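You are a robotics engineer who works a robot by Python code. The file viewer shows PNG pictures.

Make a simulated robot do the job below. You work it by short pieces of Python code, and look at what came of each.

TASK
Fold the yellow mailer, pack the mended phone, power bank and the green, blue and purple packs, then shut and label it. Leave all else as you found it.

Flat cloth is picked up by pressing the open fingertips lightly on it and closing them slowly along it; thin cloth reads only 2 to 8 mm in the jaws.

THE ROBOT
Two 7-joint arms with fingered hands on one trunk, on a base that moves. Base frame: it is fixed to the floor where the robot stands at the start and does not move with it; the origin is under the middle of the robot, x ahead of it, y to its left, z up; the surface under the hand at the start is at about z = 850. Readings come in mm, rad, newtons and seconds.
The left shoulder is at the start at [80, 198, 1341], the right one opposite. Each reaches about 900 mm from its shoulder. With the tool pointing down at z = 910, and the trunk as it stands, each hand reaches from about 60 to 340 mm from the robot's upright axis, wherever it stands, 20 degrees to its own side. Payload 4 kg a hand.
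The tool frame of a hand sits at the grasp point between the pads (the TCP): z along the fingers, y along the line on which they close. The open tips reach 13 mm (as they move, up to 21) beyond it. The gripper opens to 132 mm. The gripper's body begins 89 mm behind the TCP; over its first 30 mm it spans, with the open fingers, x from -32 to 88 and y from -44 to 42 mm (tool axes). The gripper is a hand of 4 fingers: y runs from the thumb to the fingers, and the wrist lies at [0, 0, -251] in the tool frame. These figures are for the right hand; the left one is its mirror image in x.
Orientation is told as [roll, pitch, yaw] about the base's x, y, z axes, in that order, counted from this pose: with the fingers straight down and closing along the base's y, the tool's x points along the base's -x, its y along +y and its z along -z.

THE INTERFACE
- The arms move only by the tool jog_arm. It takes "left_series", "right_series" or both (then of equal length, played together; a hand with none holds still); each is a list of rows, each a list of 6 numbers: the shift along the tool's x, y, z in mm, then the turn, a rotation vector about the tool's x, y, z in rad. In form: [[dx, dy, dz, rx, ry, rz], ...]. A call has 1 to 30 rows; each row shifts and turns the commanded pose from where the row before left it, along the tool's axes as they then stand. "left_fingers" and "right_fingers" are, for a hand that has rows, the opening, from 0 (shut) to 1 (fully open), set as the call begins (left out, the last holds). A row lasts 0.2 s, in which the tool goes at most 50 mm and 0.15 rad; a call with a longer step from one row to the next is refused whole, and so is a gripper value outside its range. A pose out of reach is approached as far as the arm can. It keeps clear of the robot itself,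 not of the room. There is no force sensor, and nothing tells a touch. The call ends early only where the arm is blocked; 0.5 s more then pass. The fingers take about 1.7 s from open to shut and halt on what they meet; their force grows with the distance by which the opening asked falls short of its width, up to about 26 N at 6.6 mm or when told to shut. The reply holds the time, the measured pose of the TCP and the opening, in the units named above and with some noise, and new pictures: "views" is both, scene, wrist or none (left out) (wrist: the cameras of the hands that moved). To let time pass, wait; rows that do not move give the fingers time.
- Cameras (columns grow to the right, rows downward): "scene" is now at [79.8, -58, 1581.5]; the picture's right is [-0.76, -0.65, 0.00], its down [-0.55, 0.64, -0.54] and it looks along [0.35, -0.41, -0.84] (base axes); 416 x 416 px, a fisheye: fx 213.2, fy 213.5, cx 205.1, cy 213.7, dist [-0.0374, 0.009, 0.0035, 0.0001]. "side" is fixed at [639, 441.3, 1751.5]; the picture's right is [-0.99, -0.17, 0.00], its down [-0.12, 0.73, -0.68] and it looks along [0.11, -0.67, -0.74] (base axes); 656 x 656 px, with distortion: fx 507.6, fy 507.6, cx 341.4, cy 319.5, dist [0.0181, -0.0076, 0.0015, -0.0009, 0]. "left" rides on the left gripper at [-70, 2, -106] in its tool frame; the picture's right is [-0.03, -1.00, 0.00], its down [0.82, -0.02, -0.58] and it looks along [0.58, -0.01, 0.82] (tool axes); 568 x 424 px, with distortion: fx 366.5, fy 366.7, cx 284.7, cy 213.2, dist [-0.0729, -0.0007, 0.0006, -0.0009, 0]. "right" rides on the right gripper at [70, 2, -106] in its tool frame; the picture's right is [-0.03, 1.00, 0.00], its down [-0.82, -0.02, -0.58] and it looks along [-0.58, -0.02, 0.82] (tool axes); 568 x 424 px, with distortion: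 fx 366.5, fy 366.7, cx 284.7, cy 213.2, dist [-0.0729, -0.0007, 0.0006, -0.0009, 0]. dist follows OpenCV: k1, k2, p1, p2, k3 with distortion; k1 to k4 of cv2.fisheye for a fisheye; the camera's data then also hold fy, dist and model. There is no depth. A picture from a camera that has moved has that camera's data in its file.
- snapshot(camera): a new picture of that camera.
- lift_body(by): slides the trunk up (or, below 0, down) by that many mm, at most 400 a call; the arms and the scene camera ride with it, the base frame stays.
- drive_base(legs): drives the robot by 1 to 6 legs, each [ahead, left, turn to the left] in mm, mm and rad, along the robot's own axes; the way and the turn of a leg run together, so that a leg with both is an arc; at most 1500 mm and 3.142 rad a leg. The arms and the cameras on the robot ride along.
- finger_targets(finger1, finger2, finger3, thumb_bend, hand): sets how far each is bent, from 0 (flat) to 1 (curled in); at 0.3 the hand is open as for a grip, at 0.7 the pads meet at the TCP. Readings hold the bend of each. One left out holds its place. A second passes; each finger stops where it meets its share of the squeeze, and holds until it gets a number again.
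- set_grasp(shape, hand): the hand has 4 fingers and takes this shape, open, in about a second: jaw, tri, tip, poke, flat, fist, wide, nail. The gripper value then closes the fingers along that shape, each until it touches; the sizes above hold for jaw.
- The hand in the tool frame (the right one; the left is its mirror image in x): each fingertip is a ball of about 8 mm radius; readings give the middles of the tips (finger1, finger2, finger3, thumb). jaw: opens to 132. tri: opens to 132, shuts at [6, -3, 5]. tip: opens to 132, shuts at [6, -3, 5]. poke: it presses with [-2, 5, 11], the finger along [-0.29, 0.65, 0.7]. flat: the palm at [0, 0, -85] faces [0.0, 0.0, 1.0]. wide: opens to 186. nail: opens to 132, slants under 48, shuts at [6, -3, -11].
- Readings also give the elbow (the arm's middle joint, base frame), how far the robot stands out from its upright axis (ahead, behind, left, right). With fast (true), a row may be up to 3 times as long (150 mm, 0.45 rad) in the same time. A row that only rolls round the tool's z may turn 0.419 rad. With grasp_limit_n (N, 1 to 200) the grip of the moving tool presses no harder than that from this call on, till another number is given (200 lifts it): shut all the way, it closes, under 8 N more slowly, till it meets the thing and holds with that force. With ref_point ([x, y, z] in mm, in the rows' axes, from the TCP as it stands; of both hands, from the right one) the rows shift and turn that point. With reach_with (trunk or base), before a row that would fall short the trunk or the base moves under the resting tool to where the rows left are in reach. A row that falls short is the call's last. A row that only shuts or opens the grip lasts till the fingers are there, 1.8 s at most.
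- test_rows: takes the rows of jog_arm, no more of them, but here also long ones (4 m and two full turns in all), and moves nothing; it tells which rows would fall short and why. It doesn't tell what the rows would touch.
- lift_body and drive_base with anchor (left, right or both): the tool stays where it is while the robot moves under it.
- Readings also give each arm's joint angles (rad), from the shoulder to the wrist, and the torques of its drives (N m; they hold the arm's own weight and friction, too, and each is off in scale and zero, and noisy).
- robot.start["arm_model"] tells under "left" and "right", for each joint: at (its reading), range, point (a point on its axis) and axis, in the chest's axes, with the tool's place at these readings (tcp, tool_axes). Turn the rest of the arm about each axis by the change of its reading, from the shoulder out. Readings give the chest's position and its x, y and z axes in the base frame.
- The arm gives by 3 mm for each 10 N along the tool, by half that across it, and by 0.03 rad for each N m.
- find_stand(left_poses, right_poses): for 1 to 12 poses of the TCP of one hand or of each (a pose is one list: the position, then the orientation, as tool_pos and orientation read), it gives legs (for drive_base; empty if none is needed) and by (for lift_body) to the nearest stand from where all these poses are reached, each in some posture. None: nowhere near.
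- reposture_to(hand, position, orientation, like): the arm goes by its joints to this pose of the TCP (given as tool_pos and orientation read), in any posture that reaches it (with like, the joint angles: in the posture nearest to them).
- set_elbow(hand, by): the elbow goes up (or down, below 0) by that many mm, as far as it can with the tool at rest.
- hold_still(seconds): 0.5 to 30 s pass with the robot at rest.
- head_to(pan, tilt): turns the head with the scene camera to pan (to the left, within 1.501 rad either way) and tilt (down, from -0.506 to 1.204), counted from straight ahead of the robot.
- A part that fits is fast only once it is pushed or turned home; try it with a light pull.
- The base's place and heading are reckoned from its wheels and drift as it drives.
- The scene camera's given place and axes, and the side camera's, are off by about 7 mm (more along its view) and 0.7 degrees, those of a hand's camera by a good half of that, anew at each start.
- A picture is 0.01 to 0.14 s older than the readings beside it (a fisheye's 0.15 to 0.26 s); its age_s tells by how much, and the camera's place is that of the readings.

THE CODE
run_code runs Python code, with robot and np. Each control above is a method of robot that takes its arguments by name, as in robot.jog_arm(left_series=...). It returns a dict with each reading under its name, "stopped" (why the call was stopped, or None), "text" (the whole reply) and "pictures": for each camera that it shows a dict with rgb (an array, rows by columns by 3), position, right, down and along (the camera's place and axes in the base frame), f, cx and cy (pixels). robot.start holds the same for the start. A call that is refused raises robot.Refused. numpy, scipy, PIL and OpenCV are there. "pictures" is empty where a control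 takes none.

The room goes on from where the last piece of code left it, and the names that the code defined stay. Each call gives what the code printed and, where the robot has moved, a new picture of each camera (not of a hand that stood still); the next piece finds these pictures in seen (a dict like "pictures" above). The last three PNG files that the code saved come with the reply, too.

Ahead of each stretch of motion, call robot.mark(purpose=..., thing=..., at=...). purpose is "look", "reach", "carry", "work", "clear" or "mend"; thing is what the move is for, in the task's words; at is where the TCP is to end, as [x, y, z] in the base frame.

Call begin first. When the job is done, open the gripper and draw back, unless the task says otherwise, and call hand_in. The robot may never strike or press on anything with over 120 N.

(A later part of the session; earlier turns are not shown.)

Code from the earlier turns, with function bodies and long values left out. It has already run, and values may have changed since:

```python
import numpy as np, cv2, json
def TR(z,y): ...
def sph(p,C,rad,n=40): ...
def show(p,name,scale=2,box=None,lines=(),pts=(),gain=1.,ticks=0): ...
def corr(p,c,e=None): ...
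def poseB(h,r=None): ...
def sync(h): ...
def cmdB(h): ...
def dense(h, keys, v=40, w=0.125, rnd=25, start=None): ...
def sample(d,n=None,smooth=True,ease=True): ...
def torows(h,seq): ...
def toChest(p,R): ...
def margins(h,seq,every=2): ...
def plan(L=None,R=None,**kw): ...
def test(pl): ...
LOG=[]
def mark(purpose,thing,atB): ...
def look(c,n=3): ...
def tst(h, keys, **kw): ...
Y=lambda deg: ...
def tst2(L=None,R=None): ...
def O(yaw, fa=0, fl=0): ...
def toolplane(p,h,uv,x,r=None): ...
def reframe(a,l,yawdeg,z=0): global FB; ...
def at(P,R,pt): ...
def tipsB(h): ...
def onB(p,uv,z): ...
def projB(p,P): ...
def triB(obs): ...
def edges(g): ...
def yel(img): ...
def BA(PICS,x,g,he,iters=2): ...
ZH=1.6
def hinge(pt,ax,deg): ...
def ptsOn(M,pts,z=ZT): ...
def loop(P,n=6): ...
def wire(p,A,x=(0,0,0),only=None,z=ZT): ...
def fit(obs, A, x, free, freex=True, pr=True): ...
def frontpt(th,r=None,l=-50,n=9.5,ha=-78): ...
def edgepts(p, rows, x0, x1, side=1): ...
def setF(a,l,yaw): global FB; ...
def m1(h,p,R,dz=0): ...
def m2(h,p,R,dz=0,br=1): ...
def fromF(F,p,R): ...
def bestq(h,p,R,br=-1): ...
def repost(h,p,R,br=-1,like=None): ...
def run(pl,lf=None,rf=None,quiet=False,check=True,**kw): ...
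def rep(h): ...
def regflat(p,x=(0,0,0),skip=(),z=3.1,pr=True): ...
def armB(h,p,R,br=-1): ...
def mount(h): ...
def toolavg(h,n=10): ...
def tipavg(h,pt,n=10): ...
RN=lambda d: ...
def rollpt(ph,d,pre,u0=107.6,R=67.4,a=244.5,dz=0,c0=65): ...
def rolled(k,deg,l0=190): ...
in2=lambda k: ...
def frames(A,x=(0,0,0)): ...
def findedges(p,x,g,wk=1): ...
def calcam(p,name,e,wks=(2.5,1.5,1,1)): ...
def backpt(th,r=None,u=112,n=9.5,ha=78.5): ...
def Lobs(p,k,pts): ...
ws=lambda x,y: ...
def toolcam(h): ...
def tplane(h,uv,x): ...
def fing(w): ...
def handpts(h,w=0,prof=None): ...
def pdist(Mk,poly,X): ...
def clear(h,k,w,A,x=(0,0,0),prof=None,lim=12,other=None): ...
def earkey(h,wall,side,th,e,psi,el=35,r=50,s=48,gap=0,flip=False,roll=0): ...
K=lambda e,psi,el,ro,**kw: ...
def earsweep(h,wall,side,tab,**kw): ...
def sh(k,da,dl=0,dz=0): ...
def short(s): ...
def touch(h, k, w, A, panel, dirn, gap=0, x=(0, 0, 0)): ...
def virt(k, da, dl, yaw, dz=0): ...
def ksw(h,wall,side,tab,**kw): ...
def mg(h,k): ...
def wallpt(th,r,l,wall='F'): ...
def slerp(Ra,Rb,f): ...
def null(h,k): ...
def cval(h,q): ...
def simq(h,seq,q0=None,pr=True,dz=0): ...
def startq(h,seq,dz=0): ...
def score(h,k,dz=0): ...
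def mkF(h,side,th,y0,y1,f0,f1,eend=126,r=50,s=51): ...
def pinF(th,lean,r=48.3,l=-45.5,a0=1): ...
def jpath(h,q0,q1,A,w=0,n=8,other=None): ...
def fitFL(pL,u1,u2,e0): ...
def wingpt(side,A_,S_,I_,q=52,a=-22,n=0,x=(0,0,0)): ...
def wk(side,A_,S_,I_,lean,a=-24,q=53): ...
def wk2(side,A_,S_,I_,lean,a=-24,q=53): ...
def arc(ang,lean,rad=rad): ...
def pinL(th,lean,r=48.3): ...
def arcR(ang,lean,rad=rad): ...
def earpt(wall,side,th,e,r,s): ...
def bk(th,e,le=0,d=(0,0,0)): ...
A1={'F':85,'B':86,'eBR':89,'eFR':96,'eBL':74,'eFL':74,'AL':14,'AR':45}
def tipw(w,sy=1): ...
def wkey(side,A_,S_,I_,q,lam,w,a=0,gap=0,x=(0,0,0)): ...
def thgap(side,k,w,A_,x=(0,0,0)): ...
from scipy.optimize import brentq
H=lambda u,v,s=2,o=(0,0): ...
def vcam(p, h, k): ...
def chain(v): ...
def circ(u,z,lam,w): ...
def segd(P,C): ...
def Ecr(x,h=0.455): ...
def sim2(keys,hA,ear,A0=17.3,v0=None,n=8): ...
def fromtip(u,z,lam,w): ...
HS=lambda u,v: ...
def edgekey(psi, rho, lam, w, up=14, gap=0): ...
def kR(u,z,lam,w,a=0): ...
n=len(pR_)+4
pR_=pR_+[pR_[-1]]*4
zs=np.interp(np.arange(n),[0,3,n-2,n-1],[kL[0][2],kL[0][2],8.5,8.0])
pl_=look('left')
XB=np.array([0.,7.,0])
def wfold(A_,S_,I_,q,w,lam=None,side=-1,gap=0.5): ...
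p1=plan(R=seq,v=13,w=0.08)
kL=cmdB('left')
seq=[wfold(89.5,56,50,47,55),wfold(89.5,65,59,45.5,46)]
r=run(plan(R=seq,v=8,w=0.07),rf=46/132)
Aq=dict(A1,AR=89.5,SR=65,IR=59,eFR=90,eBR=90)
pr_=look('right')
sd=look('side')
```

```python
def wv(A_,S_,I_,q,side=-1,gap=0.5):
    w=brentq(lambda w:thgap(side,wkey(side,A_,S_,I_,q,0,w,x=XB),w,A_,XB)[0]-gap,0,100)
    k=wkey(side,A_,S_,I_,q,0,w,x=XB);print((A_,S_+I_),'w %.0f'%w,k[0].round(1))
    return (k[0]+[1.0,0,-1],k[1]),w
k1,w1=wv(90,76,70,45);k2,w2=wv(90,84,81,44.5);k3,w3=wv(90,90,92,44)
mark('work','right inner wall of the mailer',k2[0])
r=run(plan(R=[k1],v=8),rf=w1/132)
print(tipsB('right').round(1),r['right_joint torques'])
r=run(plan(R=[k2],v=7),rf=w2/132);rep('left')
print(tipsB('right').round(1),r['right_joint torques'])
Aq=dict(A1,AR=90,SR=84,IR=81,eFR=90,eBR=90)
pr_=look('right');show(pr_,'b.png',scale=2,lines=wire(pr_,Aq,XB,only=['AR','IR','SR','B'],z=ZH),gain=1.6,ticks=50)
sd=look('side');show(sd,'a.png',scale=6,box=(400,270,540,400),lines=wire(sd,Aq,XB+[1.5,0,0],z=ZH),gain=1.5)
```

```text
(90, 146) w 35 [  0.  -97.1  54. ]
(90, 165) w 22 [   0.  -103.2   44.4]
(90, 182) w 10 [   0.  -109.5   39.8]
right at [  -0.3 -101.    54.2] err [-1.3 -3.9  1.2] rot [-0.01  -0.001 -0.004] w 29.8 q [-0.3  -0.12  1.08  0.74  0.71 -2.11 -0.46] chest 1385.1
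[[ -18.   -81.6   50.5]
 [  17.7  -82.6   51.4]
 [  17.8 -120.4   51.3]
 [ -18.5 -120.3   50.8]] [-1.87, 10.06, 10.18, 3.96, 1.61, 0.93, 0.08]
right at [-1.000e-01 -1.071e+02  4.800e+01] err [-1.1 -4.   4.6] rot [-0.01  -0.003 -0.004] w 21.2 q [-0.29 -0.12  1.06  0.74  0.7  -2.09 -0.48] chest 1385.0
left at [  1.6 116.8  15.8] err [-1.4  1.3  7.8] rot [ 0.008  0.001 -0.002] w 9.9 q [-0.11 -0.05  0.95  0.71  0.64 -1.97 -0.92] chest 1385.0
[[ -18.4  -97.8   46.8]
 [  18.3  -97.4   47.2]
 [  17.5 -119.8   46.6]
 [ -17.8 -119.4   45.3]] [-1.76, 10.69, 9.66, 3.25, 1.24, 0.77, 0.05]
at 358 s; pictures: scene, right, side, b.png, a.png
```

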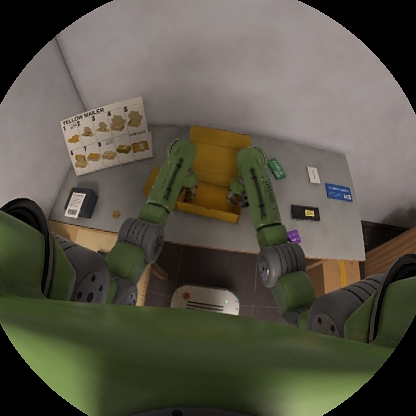

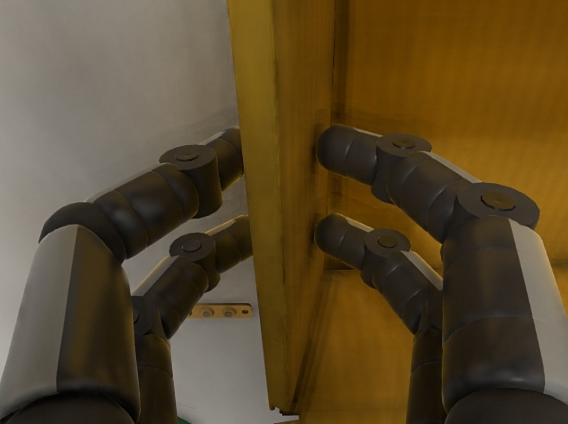

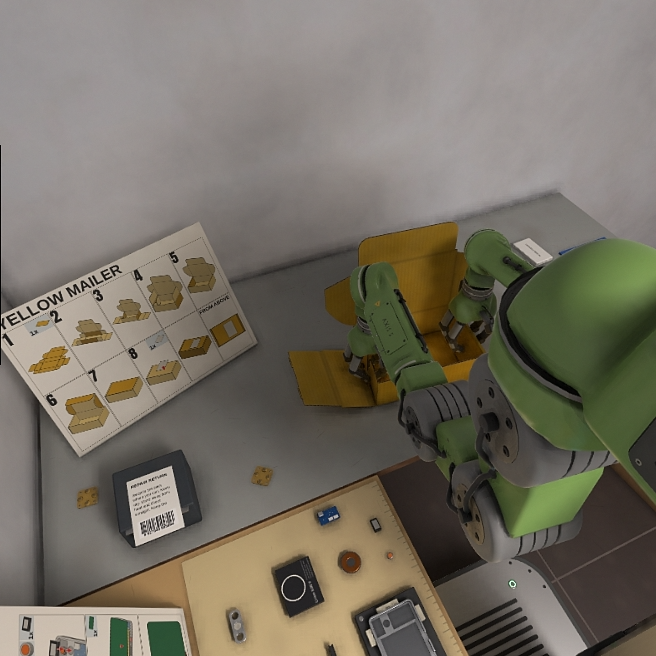

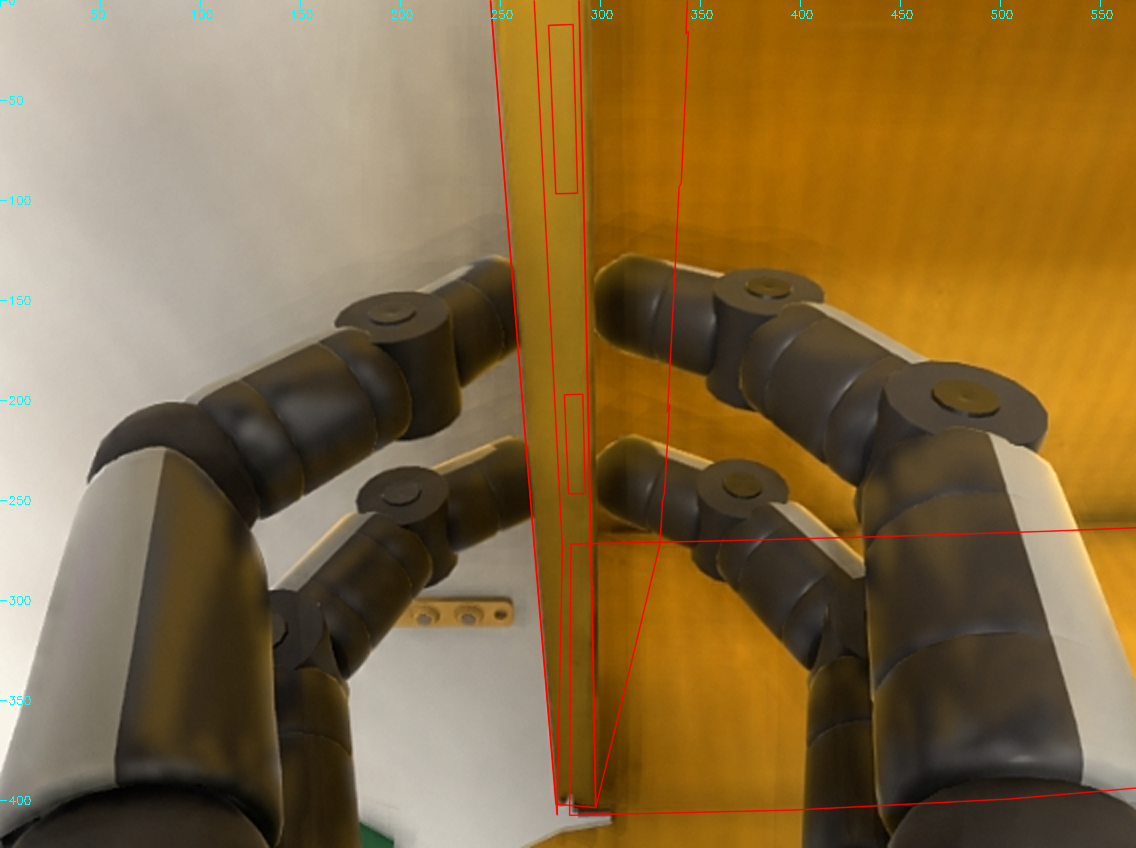

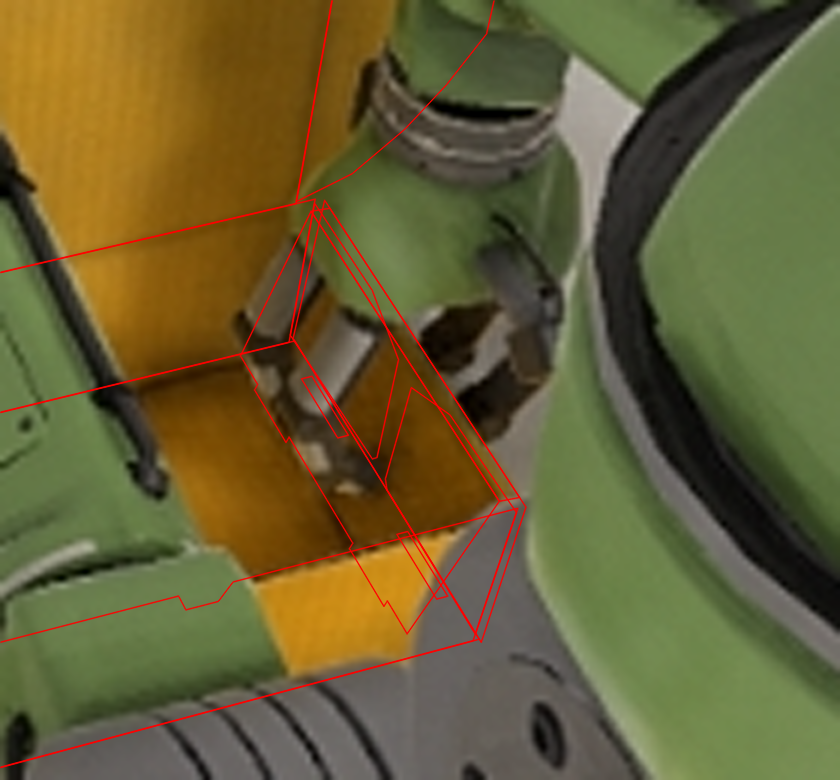

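```python
print(LOG[-2]['text'][:700]);print('-----');print(LOG[-1]['text']);print([k for k in LOG[-1].keys()])
print([i for i,x in enumerate(LOG) if 'click' in x['text']])
show(pr_,'b.png',scale=5,box=(220,0,380,180),gain=2.0,ticks=20)
sc_=look('scene',5);show(sc_,'a.png',scale=8,box=(165,150,285,240),gain=1.8)
pl_=look('left');show(pl_,'c.png',scale=2,gain=1.8)
```

```text
time: 356.9
left_tool_pos: [686.1, -235.2, 865.9]
left_orientation: [-0.009, -0.001, 1.992]
left_gripper_width: 9.9
left_shape: jaw
left_bend: [0.72, 0.74, 0.7, 0.68]
left_fingertips: [[-18.0, 4.4, 1.4], [18.5, 2.3, 0.5], [17.8, -10.9, 2.3], [-17.4, -7.5, 3.2]]
left_joint angles: [-0.113, -0.059, 0.953, 0.717, 0.639, -1.969, -0.925]
left_joint torques: [-2.46, 5.45, 8.75, 4.46, 0.85, 0.64, -0.15]
left_elbow: [558.2, 43.7, 1141.2]
right_tool_pos: [489.4, -327.9, 904.2]
right_orientation: [-0.01, -0.001, -1.125]
right_gripper_width: 29.8
right_shape: jaw
right_bend: [0.64, 0.64, 0.64, 0.61]
right_fingertips: [[17.7, 19.4, 3.5], [-18.0, 18.5, 2.6], [-18.2, -19.3, 3.1], [18.1, -19.3, 3.6]]
right
-----
time: 358.0
left_tool_pos: [686.4, -235.0, 865.8]
left_orientation: [-0.008, -0.001, 1.992]
left_gripper_width: 9.9
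left_shape: jaw
left_bend: [0.72, 0.74, 0.7, 0.68]
left_fingertips: [[-18.0, 4.4, 1.4], [17.8, 0.9, 0.7], [17.8, -10.9, 2.3], [-17.4, -7.5, 3.2]]
left_joint angles: [-0.113, -0.054, 0.948, 0.714, 0.637, -1.967, -0.925]
left_joint torques: [-3.04, 4.96, 9.31, 4.27, 0.92, 0.37, -0.07]
left_elbow: [559.3, 40.2, 1142.4]
right_tool_pos: [484.0, -330.8, 898.0]
right_orientation: [-0.01, -0.003, -1.125]
right_gripper_width: 21.2
right_shape: jaw
right_bend: [0.7, 0.7, 0.69, 0.64]
right_fingertips: [[18.4, 9.3, 1.1], [-18.3, 9.8, 0.8], [-17.6, -12.6, 1.6], [17.7, -12.3, 2.8]]
right_joint angles: [-0.288, -0.12, 1.063, 0.745, 0.7, -2.086, -0.485]
right_joint torques: [-1.76, 10.69, 9.66, 3.25, 1.24, 0.77, 0.05]
right_elbow: [262.0, -121.2, 1147.6]
right joints allow a turn about the tool's z of: [3.665, -2.618]
trunk travel left (down, up): [-798.0, 42.0]
robot x, y, heading: [289.3, 141.2, -1.036]
stands out: [589.0, 275.0, 275.0, 283.0]
chest position: [288.8, 142.7, 1385.0]
chest axes: [[0.5104, -0.86, 0.0002], [0.86, 0.5104, 0.0004], [-0.0004, 0.0, 1.0]]
head pan, tilt: [0.148, 1.148]
['stopped', 'text', 'time', 'left_tool_pos', 'left_orientation', 'left_gripper_width', 'left_shape', 'left_bend', 'left_fingertips', 'left_joint angles', 'left_joint torques', 'left_elbow', 'right_tool_pos', 'right_orientation', 'right_gripper_width', 'right_shape', 'right_bend', 'right_fingertips', 'right_joint angles', 'right_joint torques', 'right_elbow', "right joints allow a turn about the tool's z of", 'trunk travel left (down, up)', 'robot x, y, heading', 'stands out', 'chest position', 'chest axes', 'head pan, tilt']
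[]
at 358 s; pictures: b.png, a.png, c.png
```

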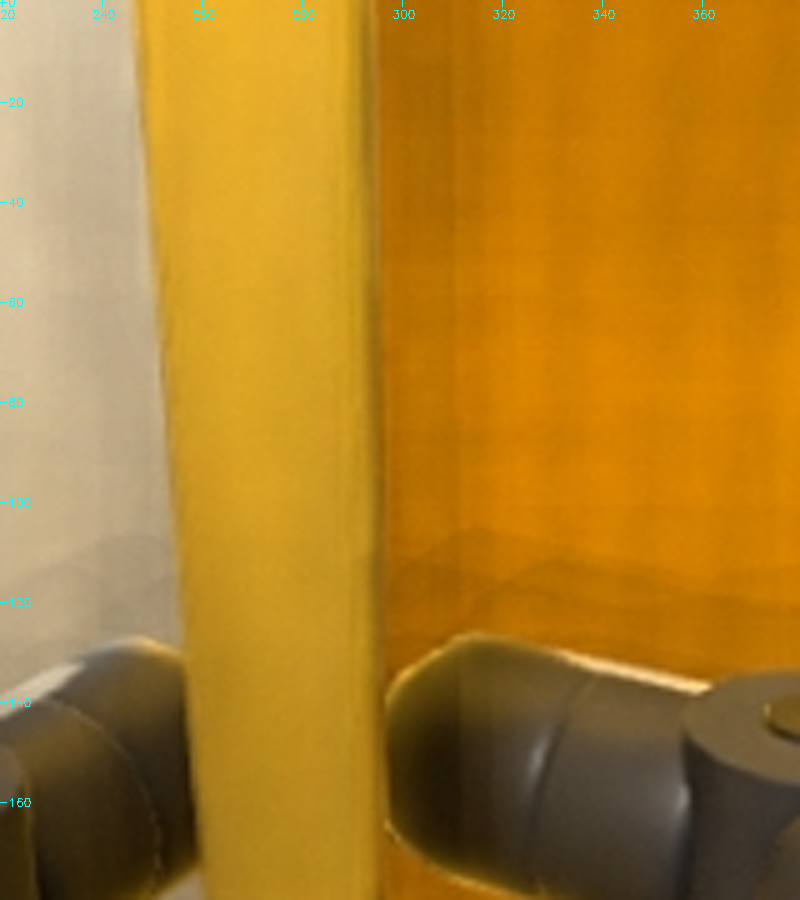

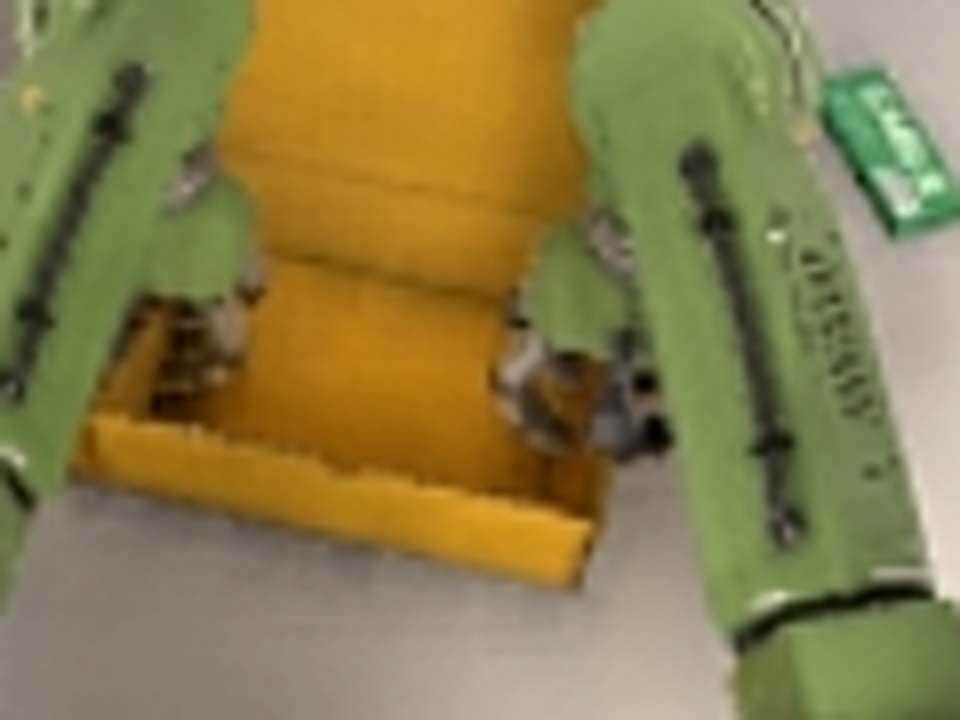

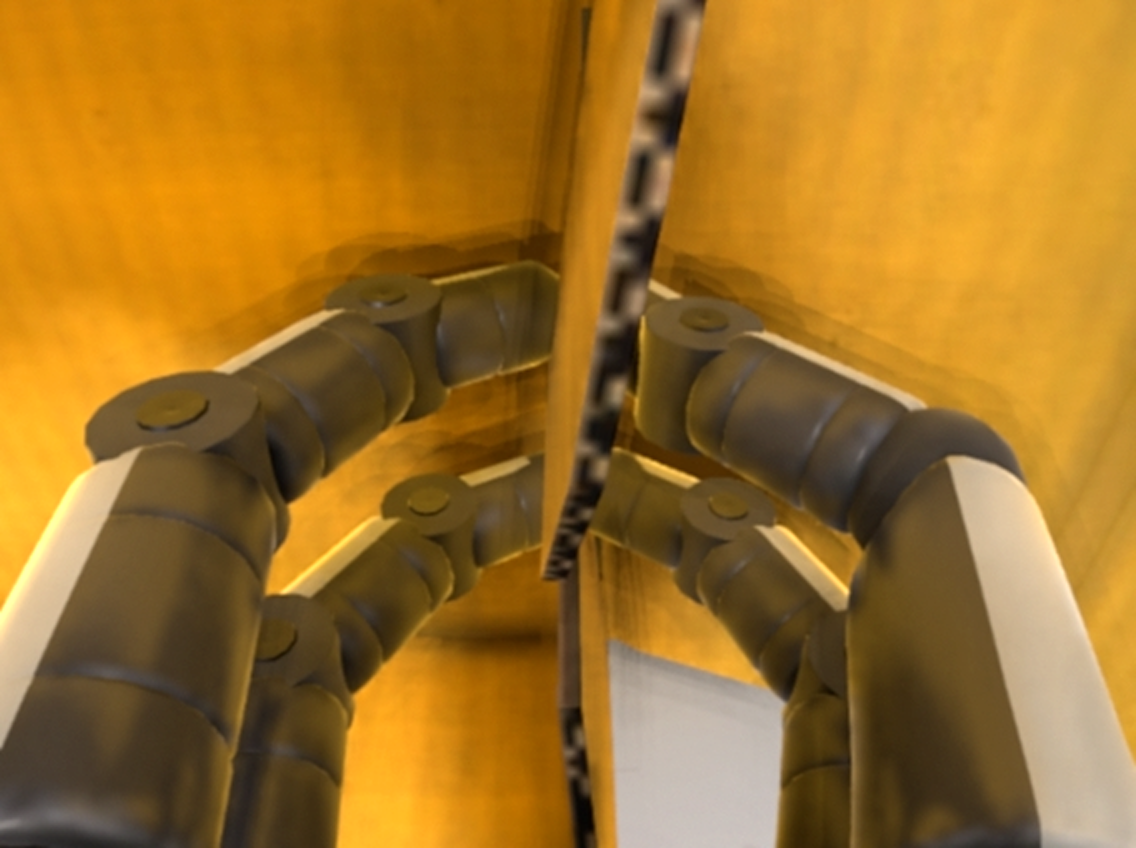

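```python
k=(np.array([1.0,-108.3,35.]),O(0,0,0))
mark('work','right inner wall of the mailer, tabs into the slots',k[0])
p1=plan(R=[k],v=4);p1['right']+=[k]*2
r=run(p1,rf=0);rep('left')
print(tipsB('right').round(1),r['right_joint torques'],r['right_fingertips'])
Aq=dict(A1,AR=90,SR=90,IR=92.5,eFR=90,eBR=90)
pr_=look('right');show(pr_,'b.png',scale=2,lines=wire(pr_,Aq,XB,only=['AR','IR','SR','B'],z=ZH),gain=1.6,ticks=50)
```

```text
right at [   0.5 -108.4   40.8] err [-0.5 -0.1  5.8] rot [-0.001 -0.001 -0.004] w 20.2 q [-0.28 -0.12  1.04  0.75  0.69 -2.06 -0.51] chest 1384.8
left at [  2.6 116.7  15.2] err [-0.4  1.2  7.2] rot [ 0.008 -0.001 -0.   ] w 9.9 q [-0.11 -0.05  0.95  0.71  0.64 -1.97 -0.92] chest 1384.8
[[ -17.8  -98.9   39.7]
 [  18.4  -98.9   40. ]
 [  18.8 -119.5   40.2]
 [ -17.9 -118.2   39.7]] [1.33, 8.98, 7.29, 2.24, -0.1, 0.22, 0.1] [[18.4, 9.5, 1.1], [-17.8, 9.6, 0.8], [-18.3, -11.0, 0.6], [18.4, -9.8, 1.1]]
at 360 s; pictures: scene, right, side, b.png
```

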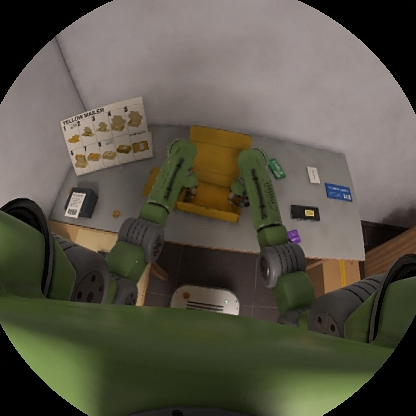

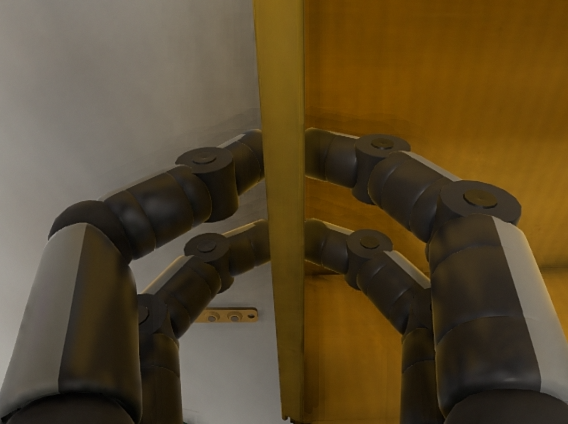

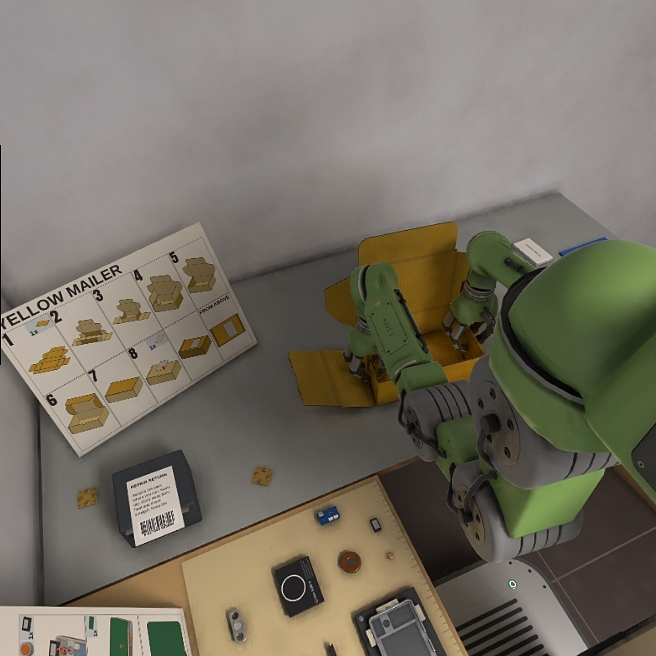

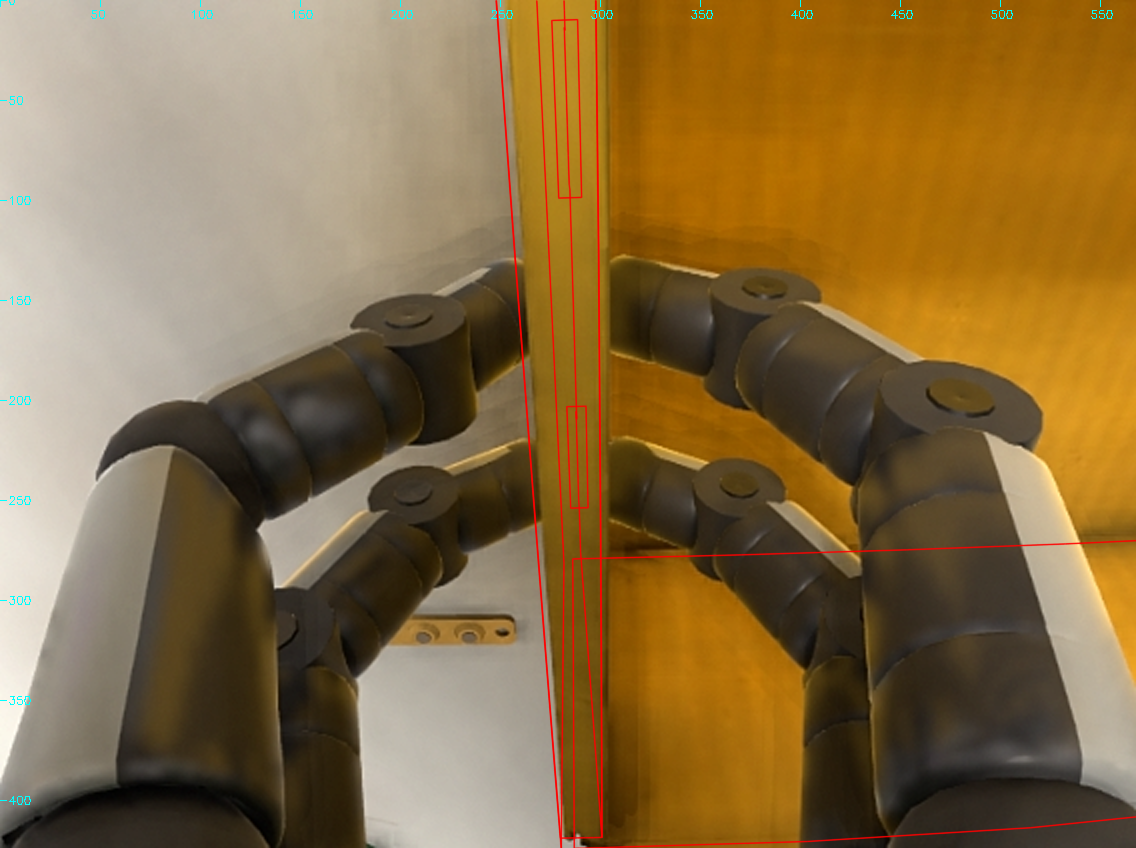

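```python
k=(np.array([1.0,-92,56.]),O(0,0,0))
mark('clear','right side wall of the mailer',k[0])
k0=cmdB('right');p1=plan(R=[k],v=9);p1['right']=[(k0[0]+[0,0,3],k0[1])]*2+p1['right']
r=run(p1,rf=60/132);rep('left')
pr_=look('right');show(pr_,'b.png',scale=2,lines=wire(pr_,Aq,XB,only=['IR'],z=ZH),gain=1.8,ticks=50)
sd=look('side');show(sd,'a.png',scale=6,box=(400,270,540,400),gain=1.8)
```

```text
right at [ -0.3 -93.7  55. ] err [-1.3 -1.7 -1. ] rot [-0.003  0.001 -0.004] w 60.6 q [-0.31 -0.12  1.09  0.73  0.72 -2.1  -0.45] chest 1386.1
left at [  2.7 116.7  15.2] err [-0.3  1.2  7.2] rot [ 0.008  0.001 -0.002] w 9.9 q [-0.12 -0.06  0.95  0.72  0.64 -1.97 -0.92] chest 1386.1
at 362 s; pictures: scene, right, side, b.png, a.png
```

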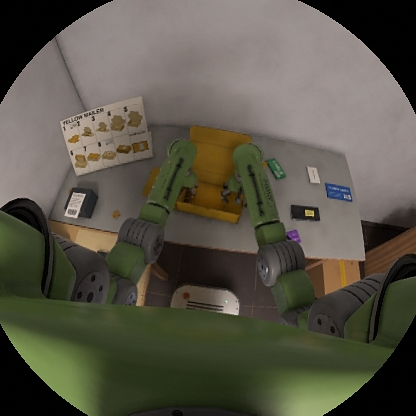

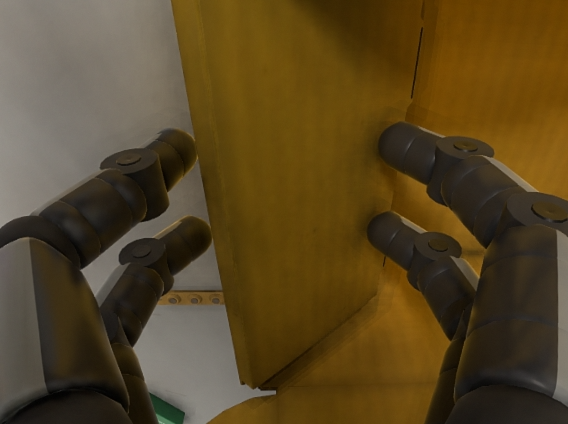

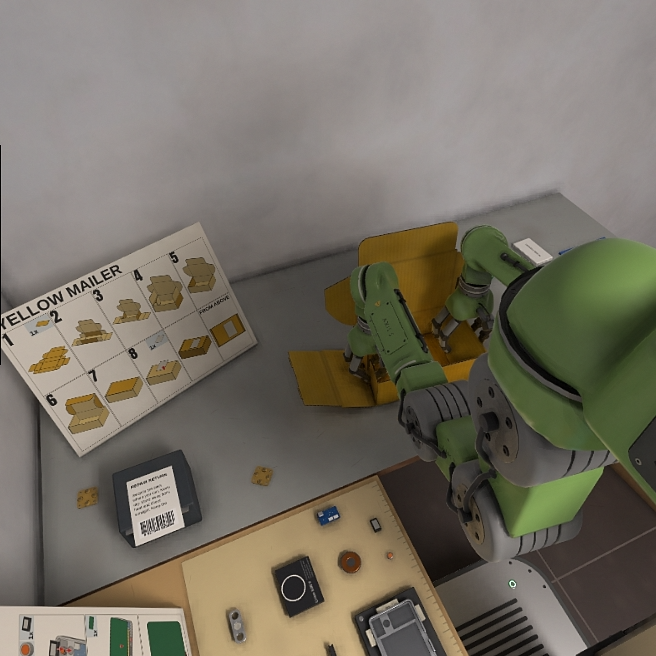

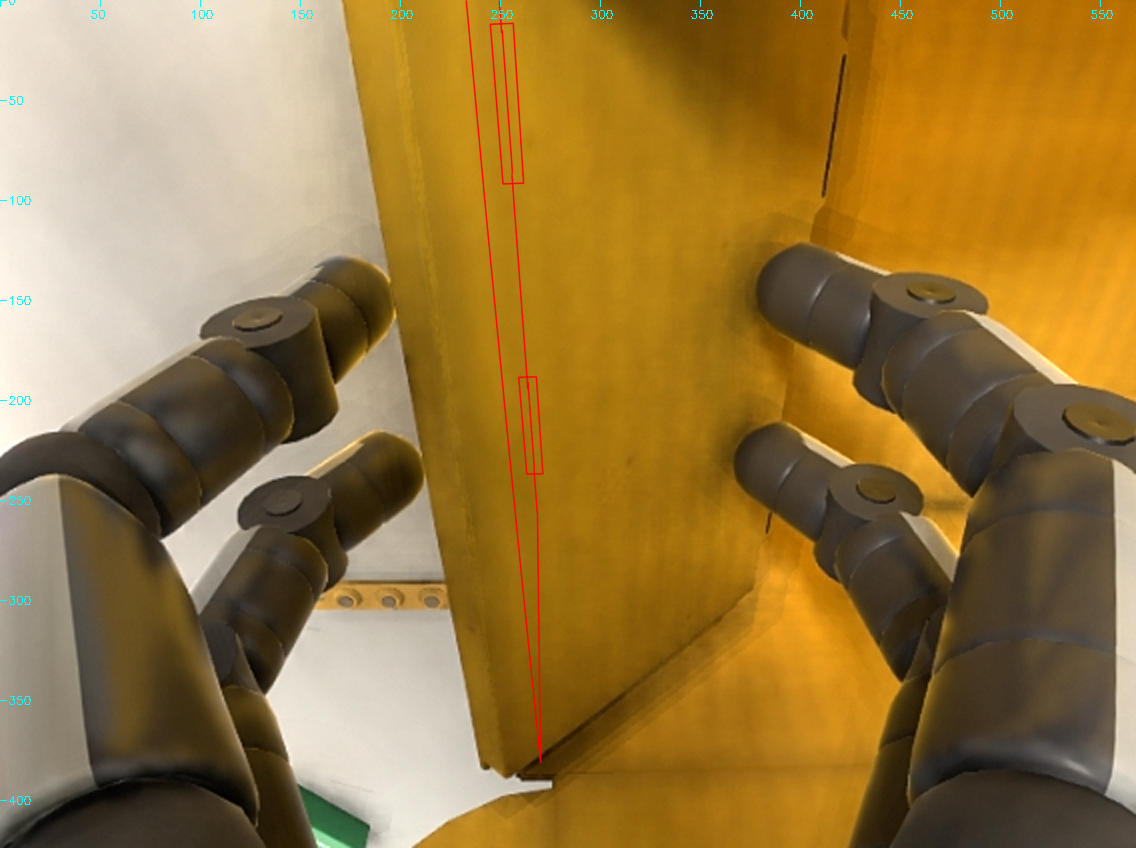

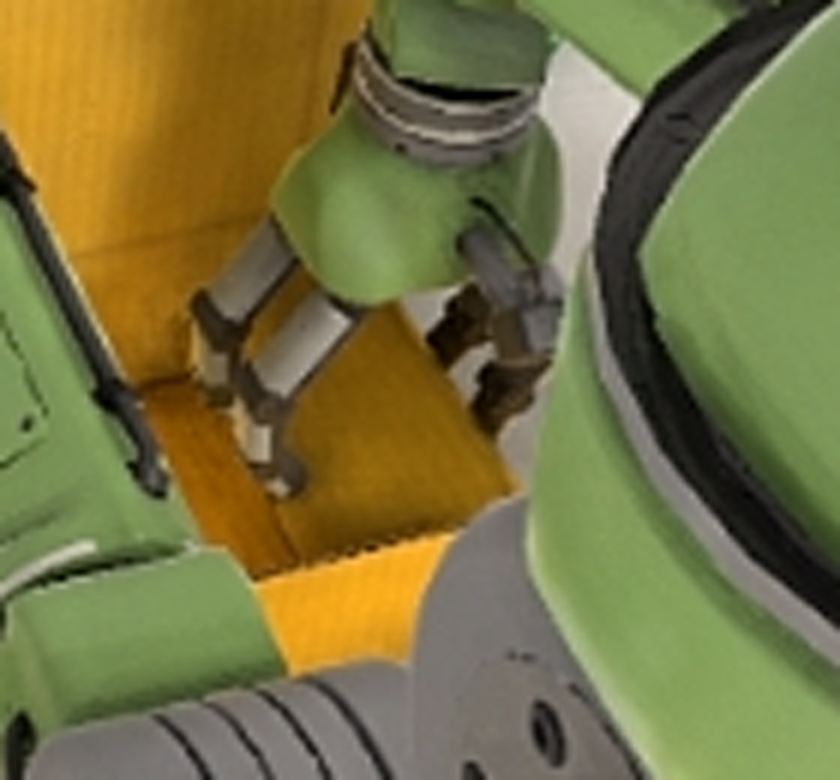

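```python
Rv=O(0,0,0)
mark('work','right inner wall of the mailer, tabs into the slots',(1,-108.5,22))
r=run(plan(R=[((1,-100,38),Rv,7)]),rf=36/132,grasp_limit_n=200)
print(tipsB('right').round(1),r['right_joint torques'])
k=(np.array([1.0,-109,29.]),Rv)
p1=plan(R=[k],v=6);p1['right']+=[k]*4
r=run(p1,rf=0,grasp_limit_n=200)
print(tipsB('right').round(1),r['right_joint torques'],r['right_fingertips'],r['right_bend'])
pr_=look('right');show(pr_,'b.png',scale=2,lines=wire(pr_,Aq,XB,only=['IR','SR'],z=ZH),gain=1.8,ticks=50)
sd=look('side');show(sd,'a.png',scale=6,box=(400,270,540,400),gain=1.8)
```

```text
right at [  -0.4 -101.6   39.1] err [-1.4 -1.6  1.1] rot [-0.003  0.001 -0.006] w 35.3 q [-0.3  -0.11  1.04  0.74  0.69 -2.05 -0.5 ] chest 1386.1
[[ -18.1  -74.6   33.1]
 [  18.1  -74.1   33. ]
 [  17.4 -127.7   33.1]
 [ -18.6 -127.2   34.6]] [1.02, 11.47, 11.65, 4.93, 0.03, -0.17, 0.07]
right at [  -0.9 -113.7   29. ] err [-1.9 -4.7  0. ] rot [-0.008  0.002 -0.004] w 10.9 q [-0.28 -0.12  1.02  0.75  0.67 -2.03 -0.53] chest 1385.5
[[ -19.   -98.4   26.8]
 [  17.   -98.2   26.5]
 [  17.5 -116.4   26. ]
 [ -19.1 -116.7   26.7]] [-1.98, 12.99, 12.47, 5.77, 1.64, 0.87, 0.09] [[18.1, 15.3, 2.1], [-17.9, 15.6, 2.3], [-18.4, -2.6, 3.0], [18.2, -3.0, 2.4]] [0.67, 0.67, 0.73, 0.71]
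at 365 s; pictures: scene, right, side, b.png, a.png
```

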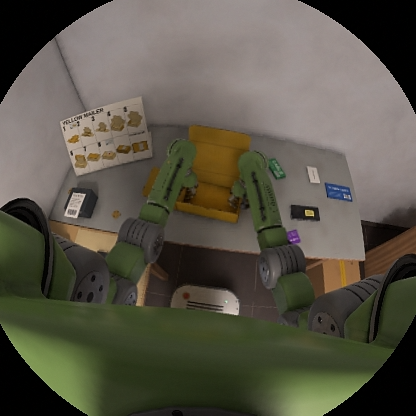

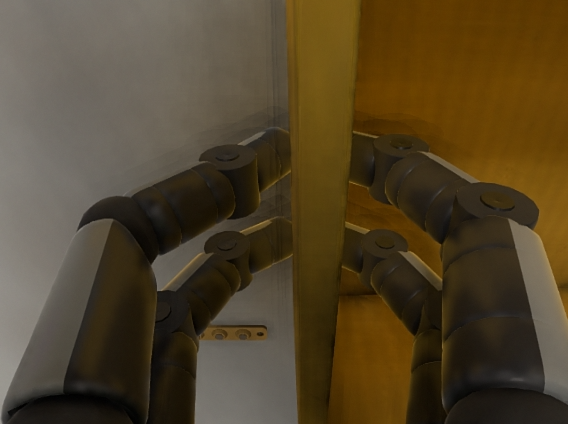

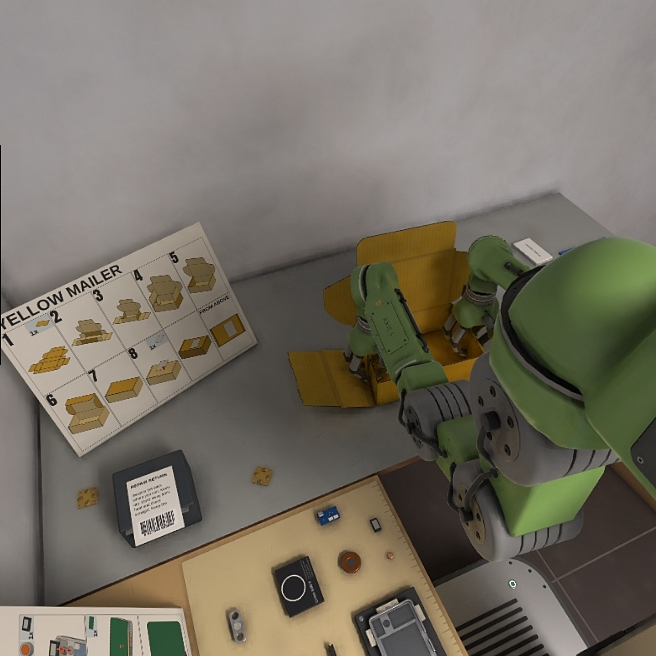

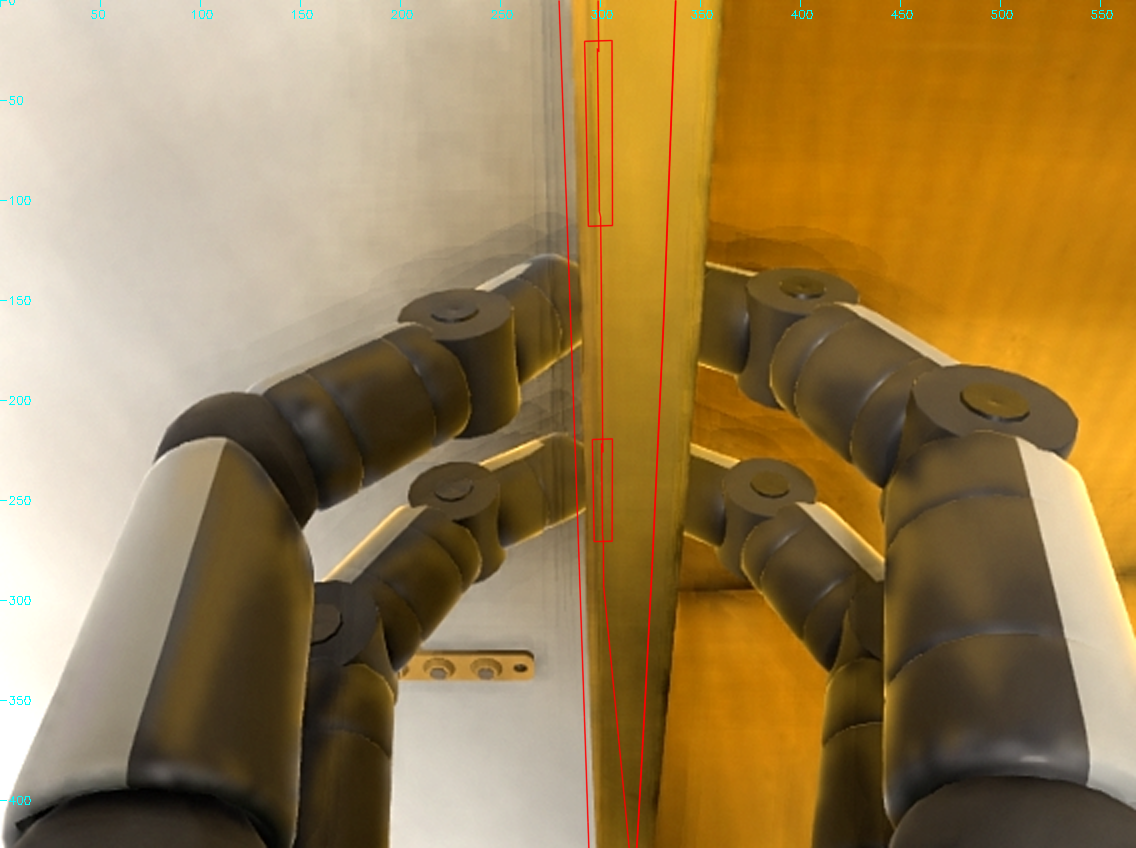

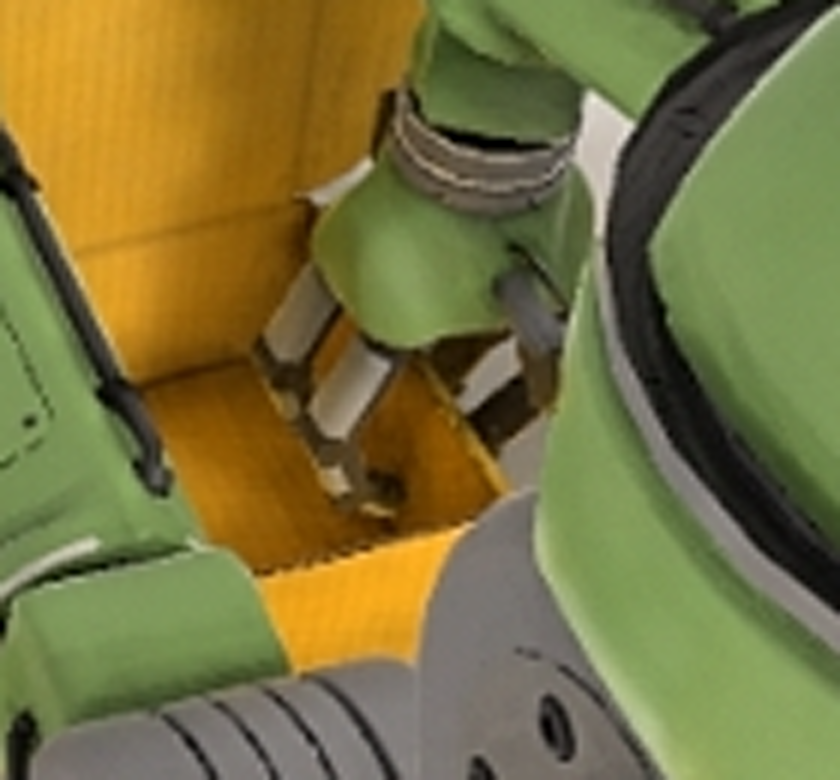

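```python
mark('work','right inner wall of the mailer, tabs into the slots',(1,-116,18))
r=run(plan(R=[((1,-118,29),Rv,4)]))
print(tipsB('right').round(1),r['right_joint torques'],r['right_fingertips'])
r=run(plan(R=[((1,-118,13),Rv,6)]));rep('left')
print(tipsB('right').round(1),r['right_joint torques'],r['right_fingertips'],r['right_bend'])
pr_=look('right');show(pr_,'b.png',scale=2,lines=wire(pr_,Aq,XB,only=['IR','SR'],z=ZH),gain=1.8,ticks=50)
```

```text
right at [  -1.6 -116.4   28.3] err [-2.6  1.6 -0.7] rot [ 0.     0.004 -0.003] w 9.5 q [-0.26 -0.14  1.03  0.76  0.68 -2.03 -0.54] chest 1385.3
[[ -19.7  -99.6   25.9]
 [  16.3 -100.1   25.7]
 [  17.1 -118.5   26.7]
 [ -19.  -118.    26.5]] [2.92, 11.25, 11.99, 5.22, -1.1, -1.14, -0.01] [[18.2, 16.8, 2.5], [-17.8, 16.4, 2.5], [-18.7, -2.0, 1.5], [17.4, -1.6, 1.9]]
right at [  -1.2 -118.    23.5] err [-2.2 -0.  10.5] rot [ 0.006 -0.008 -0.001] w 11.6 q [-0.26 -0.13  1.01  0.76  0.66 -2.   -0.57] chest 1385.9
left at [  1.3 116.1  15.9] err [-1.7  0.6  7.9] rot [ 0.005 -0.002  0.001] w 9.0 q [-0.12 -0.05  0.94  0.71  0.64 -1.96 -0.93] chest 1385.9
[[ -19.3 -102.4   21.7]
 [  15.8 -102.    21.7]
 [  17.5 -120.    22.1]
 [ -20.5 -120.4   21.5]] [2.23, 4.19, 2.76, -0.48, -0.94, 0.17, 0.12] [[18.1, 15.6, 1.7], [-17.0, 16.0, 2.0], [-18.7, -2.0, 1.5], [19.3, -2.4, 1.8]] [0.66, 0.66, 0.73, 0.72]
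at 367 s; pictures: scene, right, side, b.png
```

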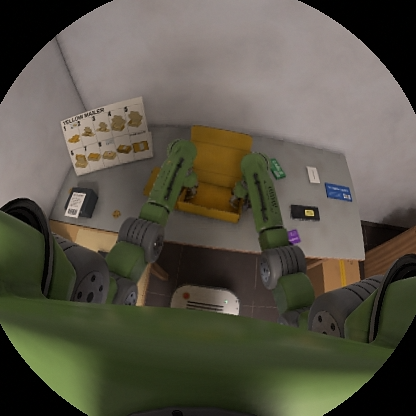

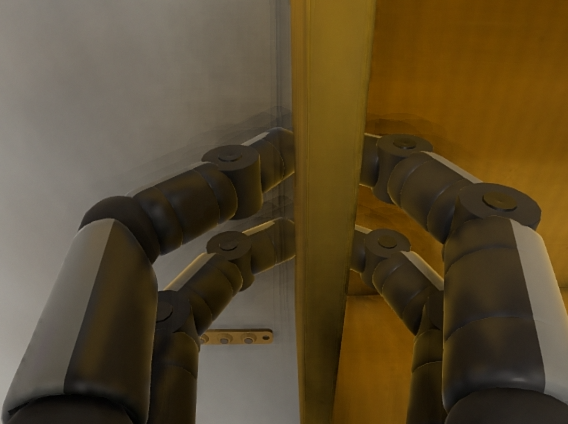

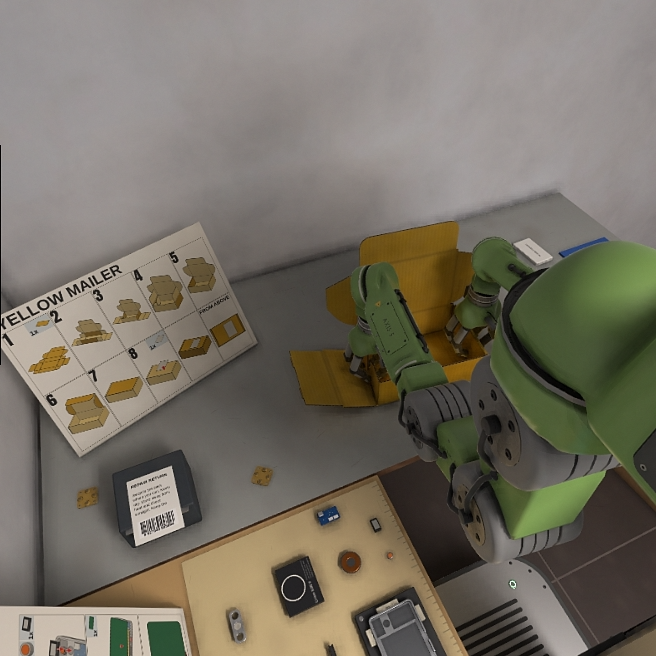

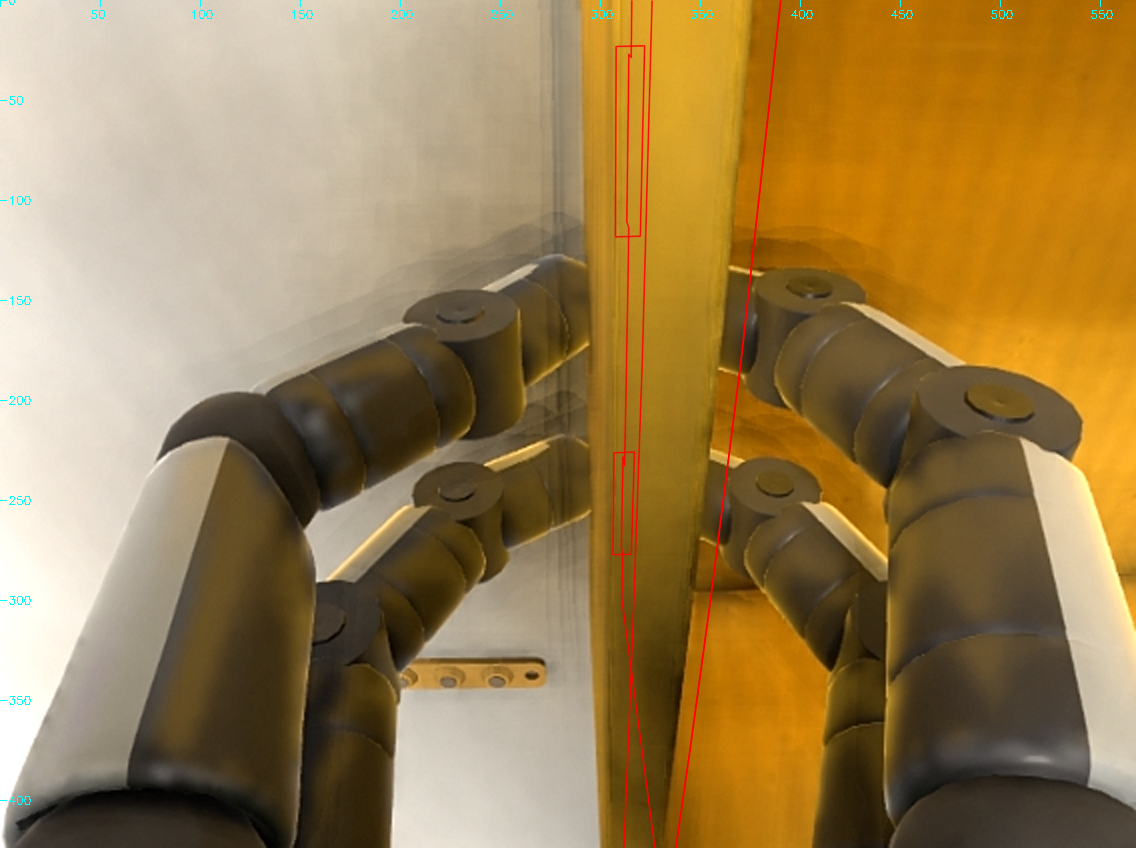

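```python
k=(np.array([1.0,-98,36.]),Rv)
mark('clear','right side wall of the mailer',k[0])
k0=cmdB('right');p1=plan(R=[k],v=9);p1['right']=[(k0[0]+[0,0,4],Rv),(k0[0]+[0,0,8],Rv)]+[(np.array([x[0][0],x[0][1],max(x[0][2],22)]),x[1]) for x in p1['right']]
r=run(p1,rf=46/132);rep('left')
pr_=look('right');show(pr_,'b.png',scale=2,lines=wire(pr_,Aq,XB,only=['IR'],z=ZH),gain=1.8,ticks=50)
sd=look('side');show(sd,'a.png',scale=6,box=(400,270,540,400),gain=1.8)
```

```text
right at [  0.4 -99.4  36.4] err [-0.6 -1.4  0.4] rot [-0.004  0.002 -0.004] w 49.2 q [-0.3  -0.1   1.04  0.73  0.68 -2.04 -0.5 ] chest 1384.0
left at [  1.7 116.2  15.8] err [-1.3  0.7  7.8] rot [0.006 0.002 0.002] w 9.0 q [-0.12 -0.06  0.95  0.72  0.64 -1.97 -0.92] chest 1384.0
at 370 s; pictures: scene, right, side, b.png, a.png
```

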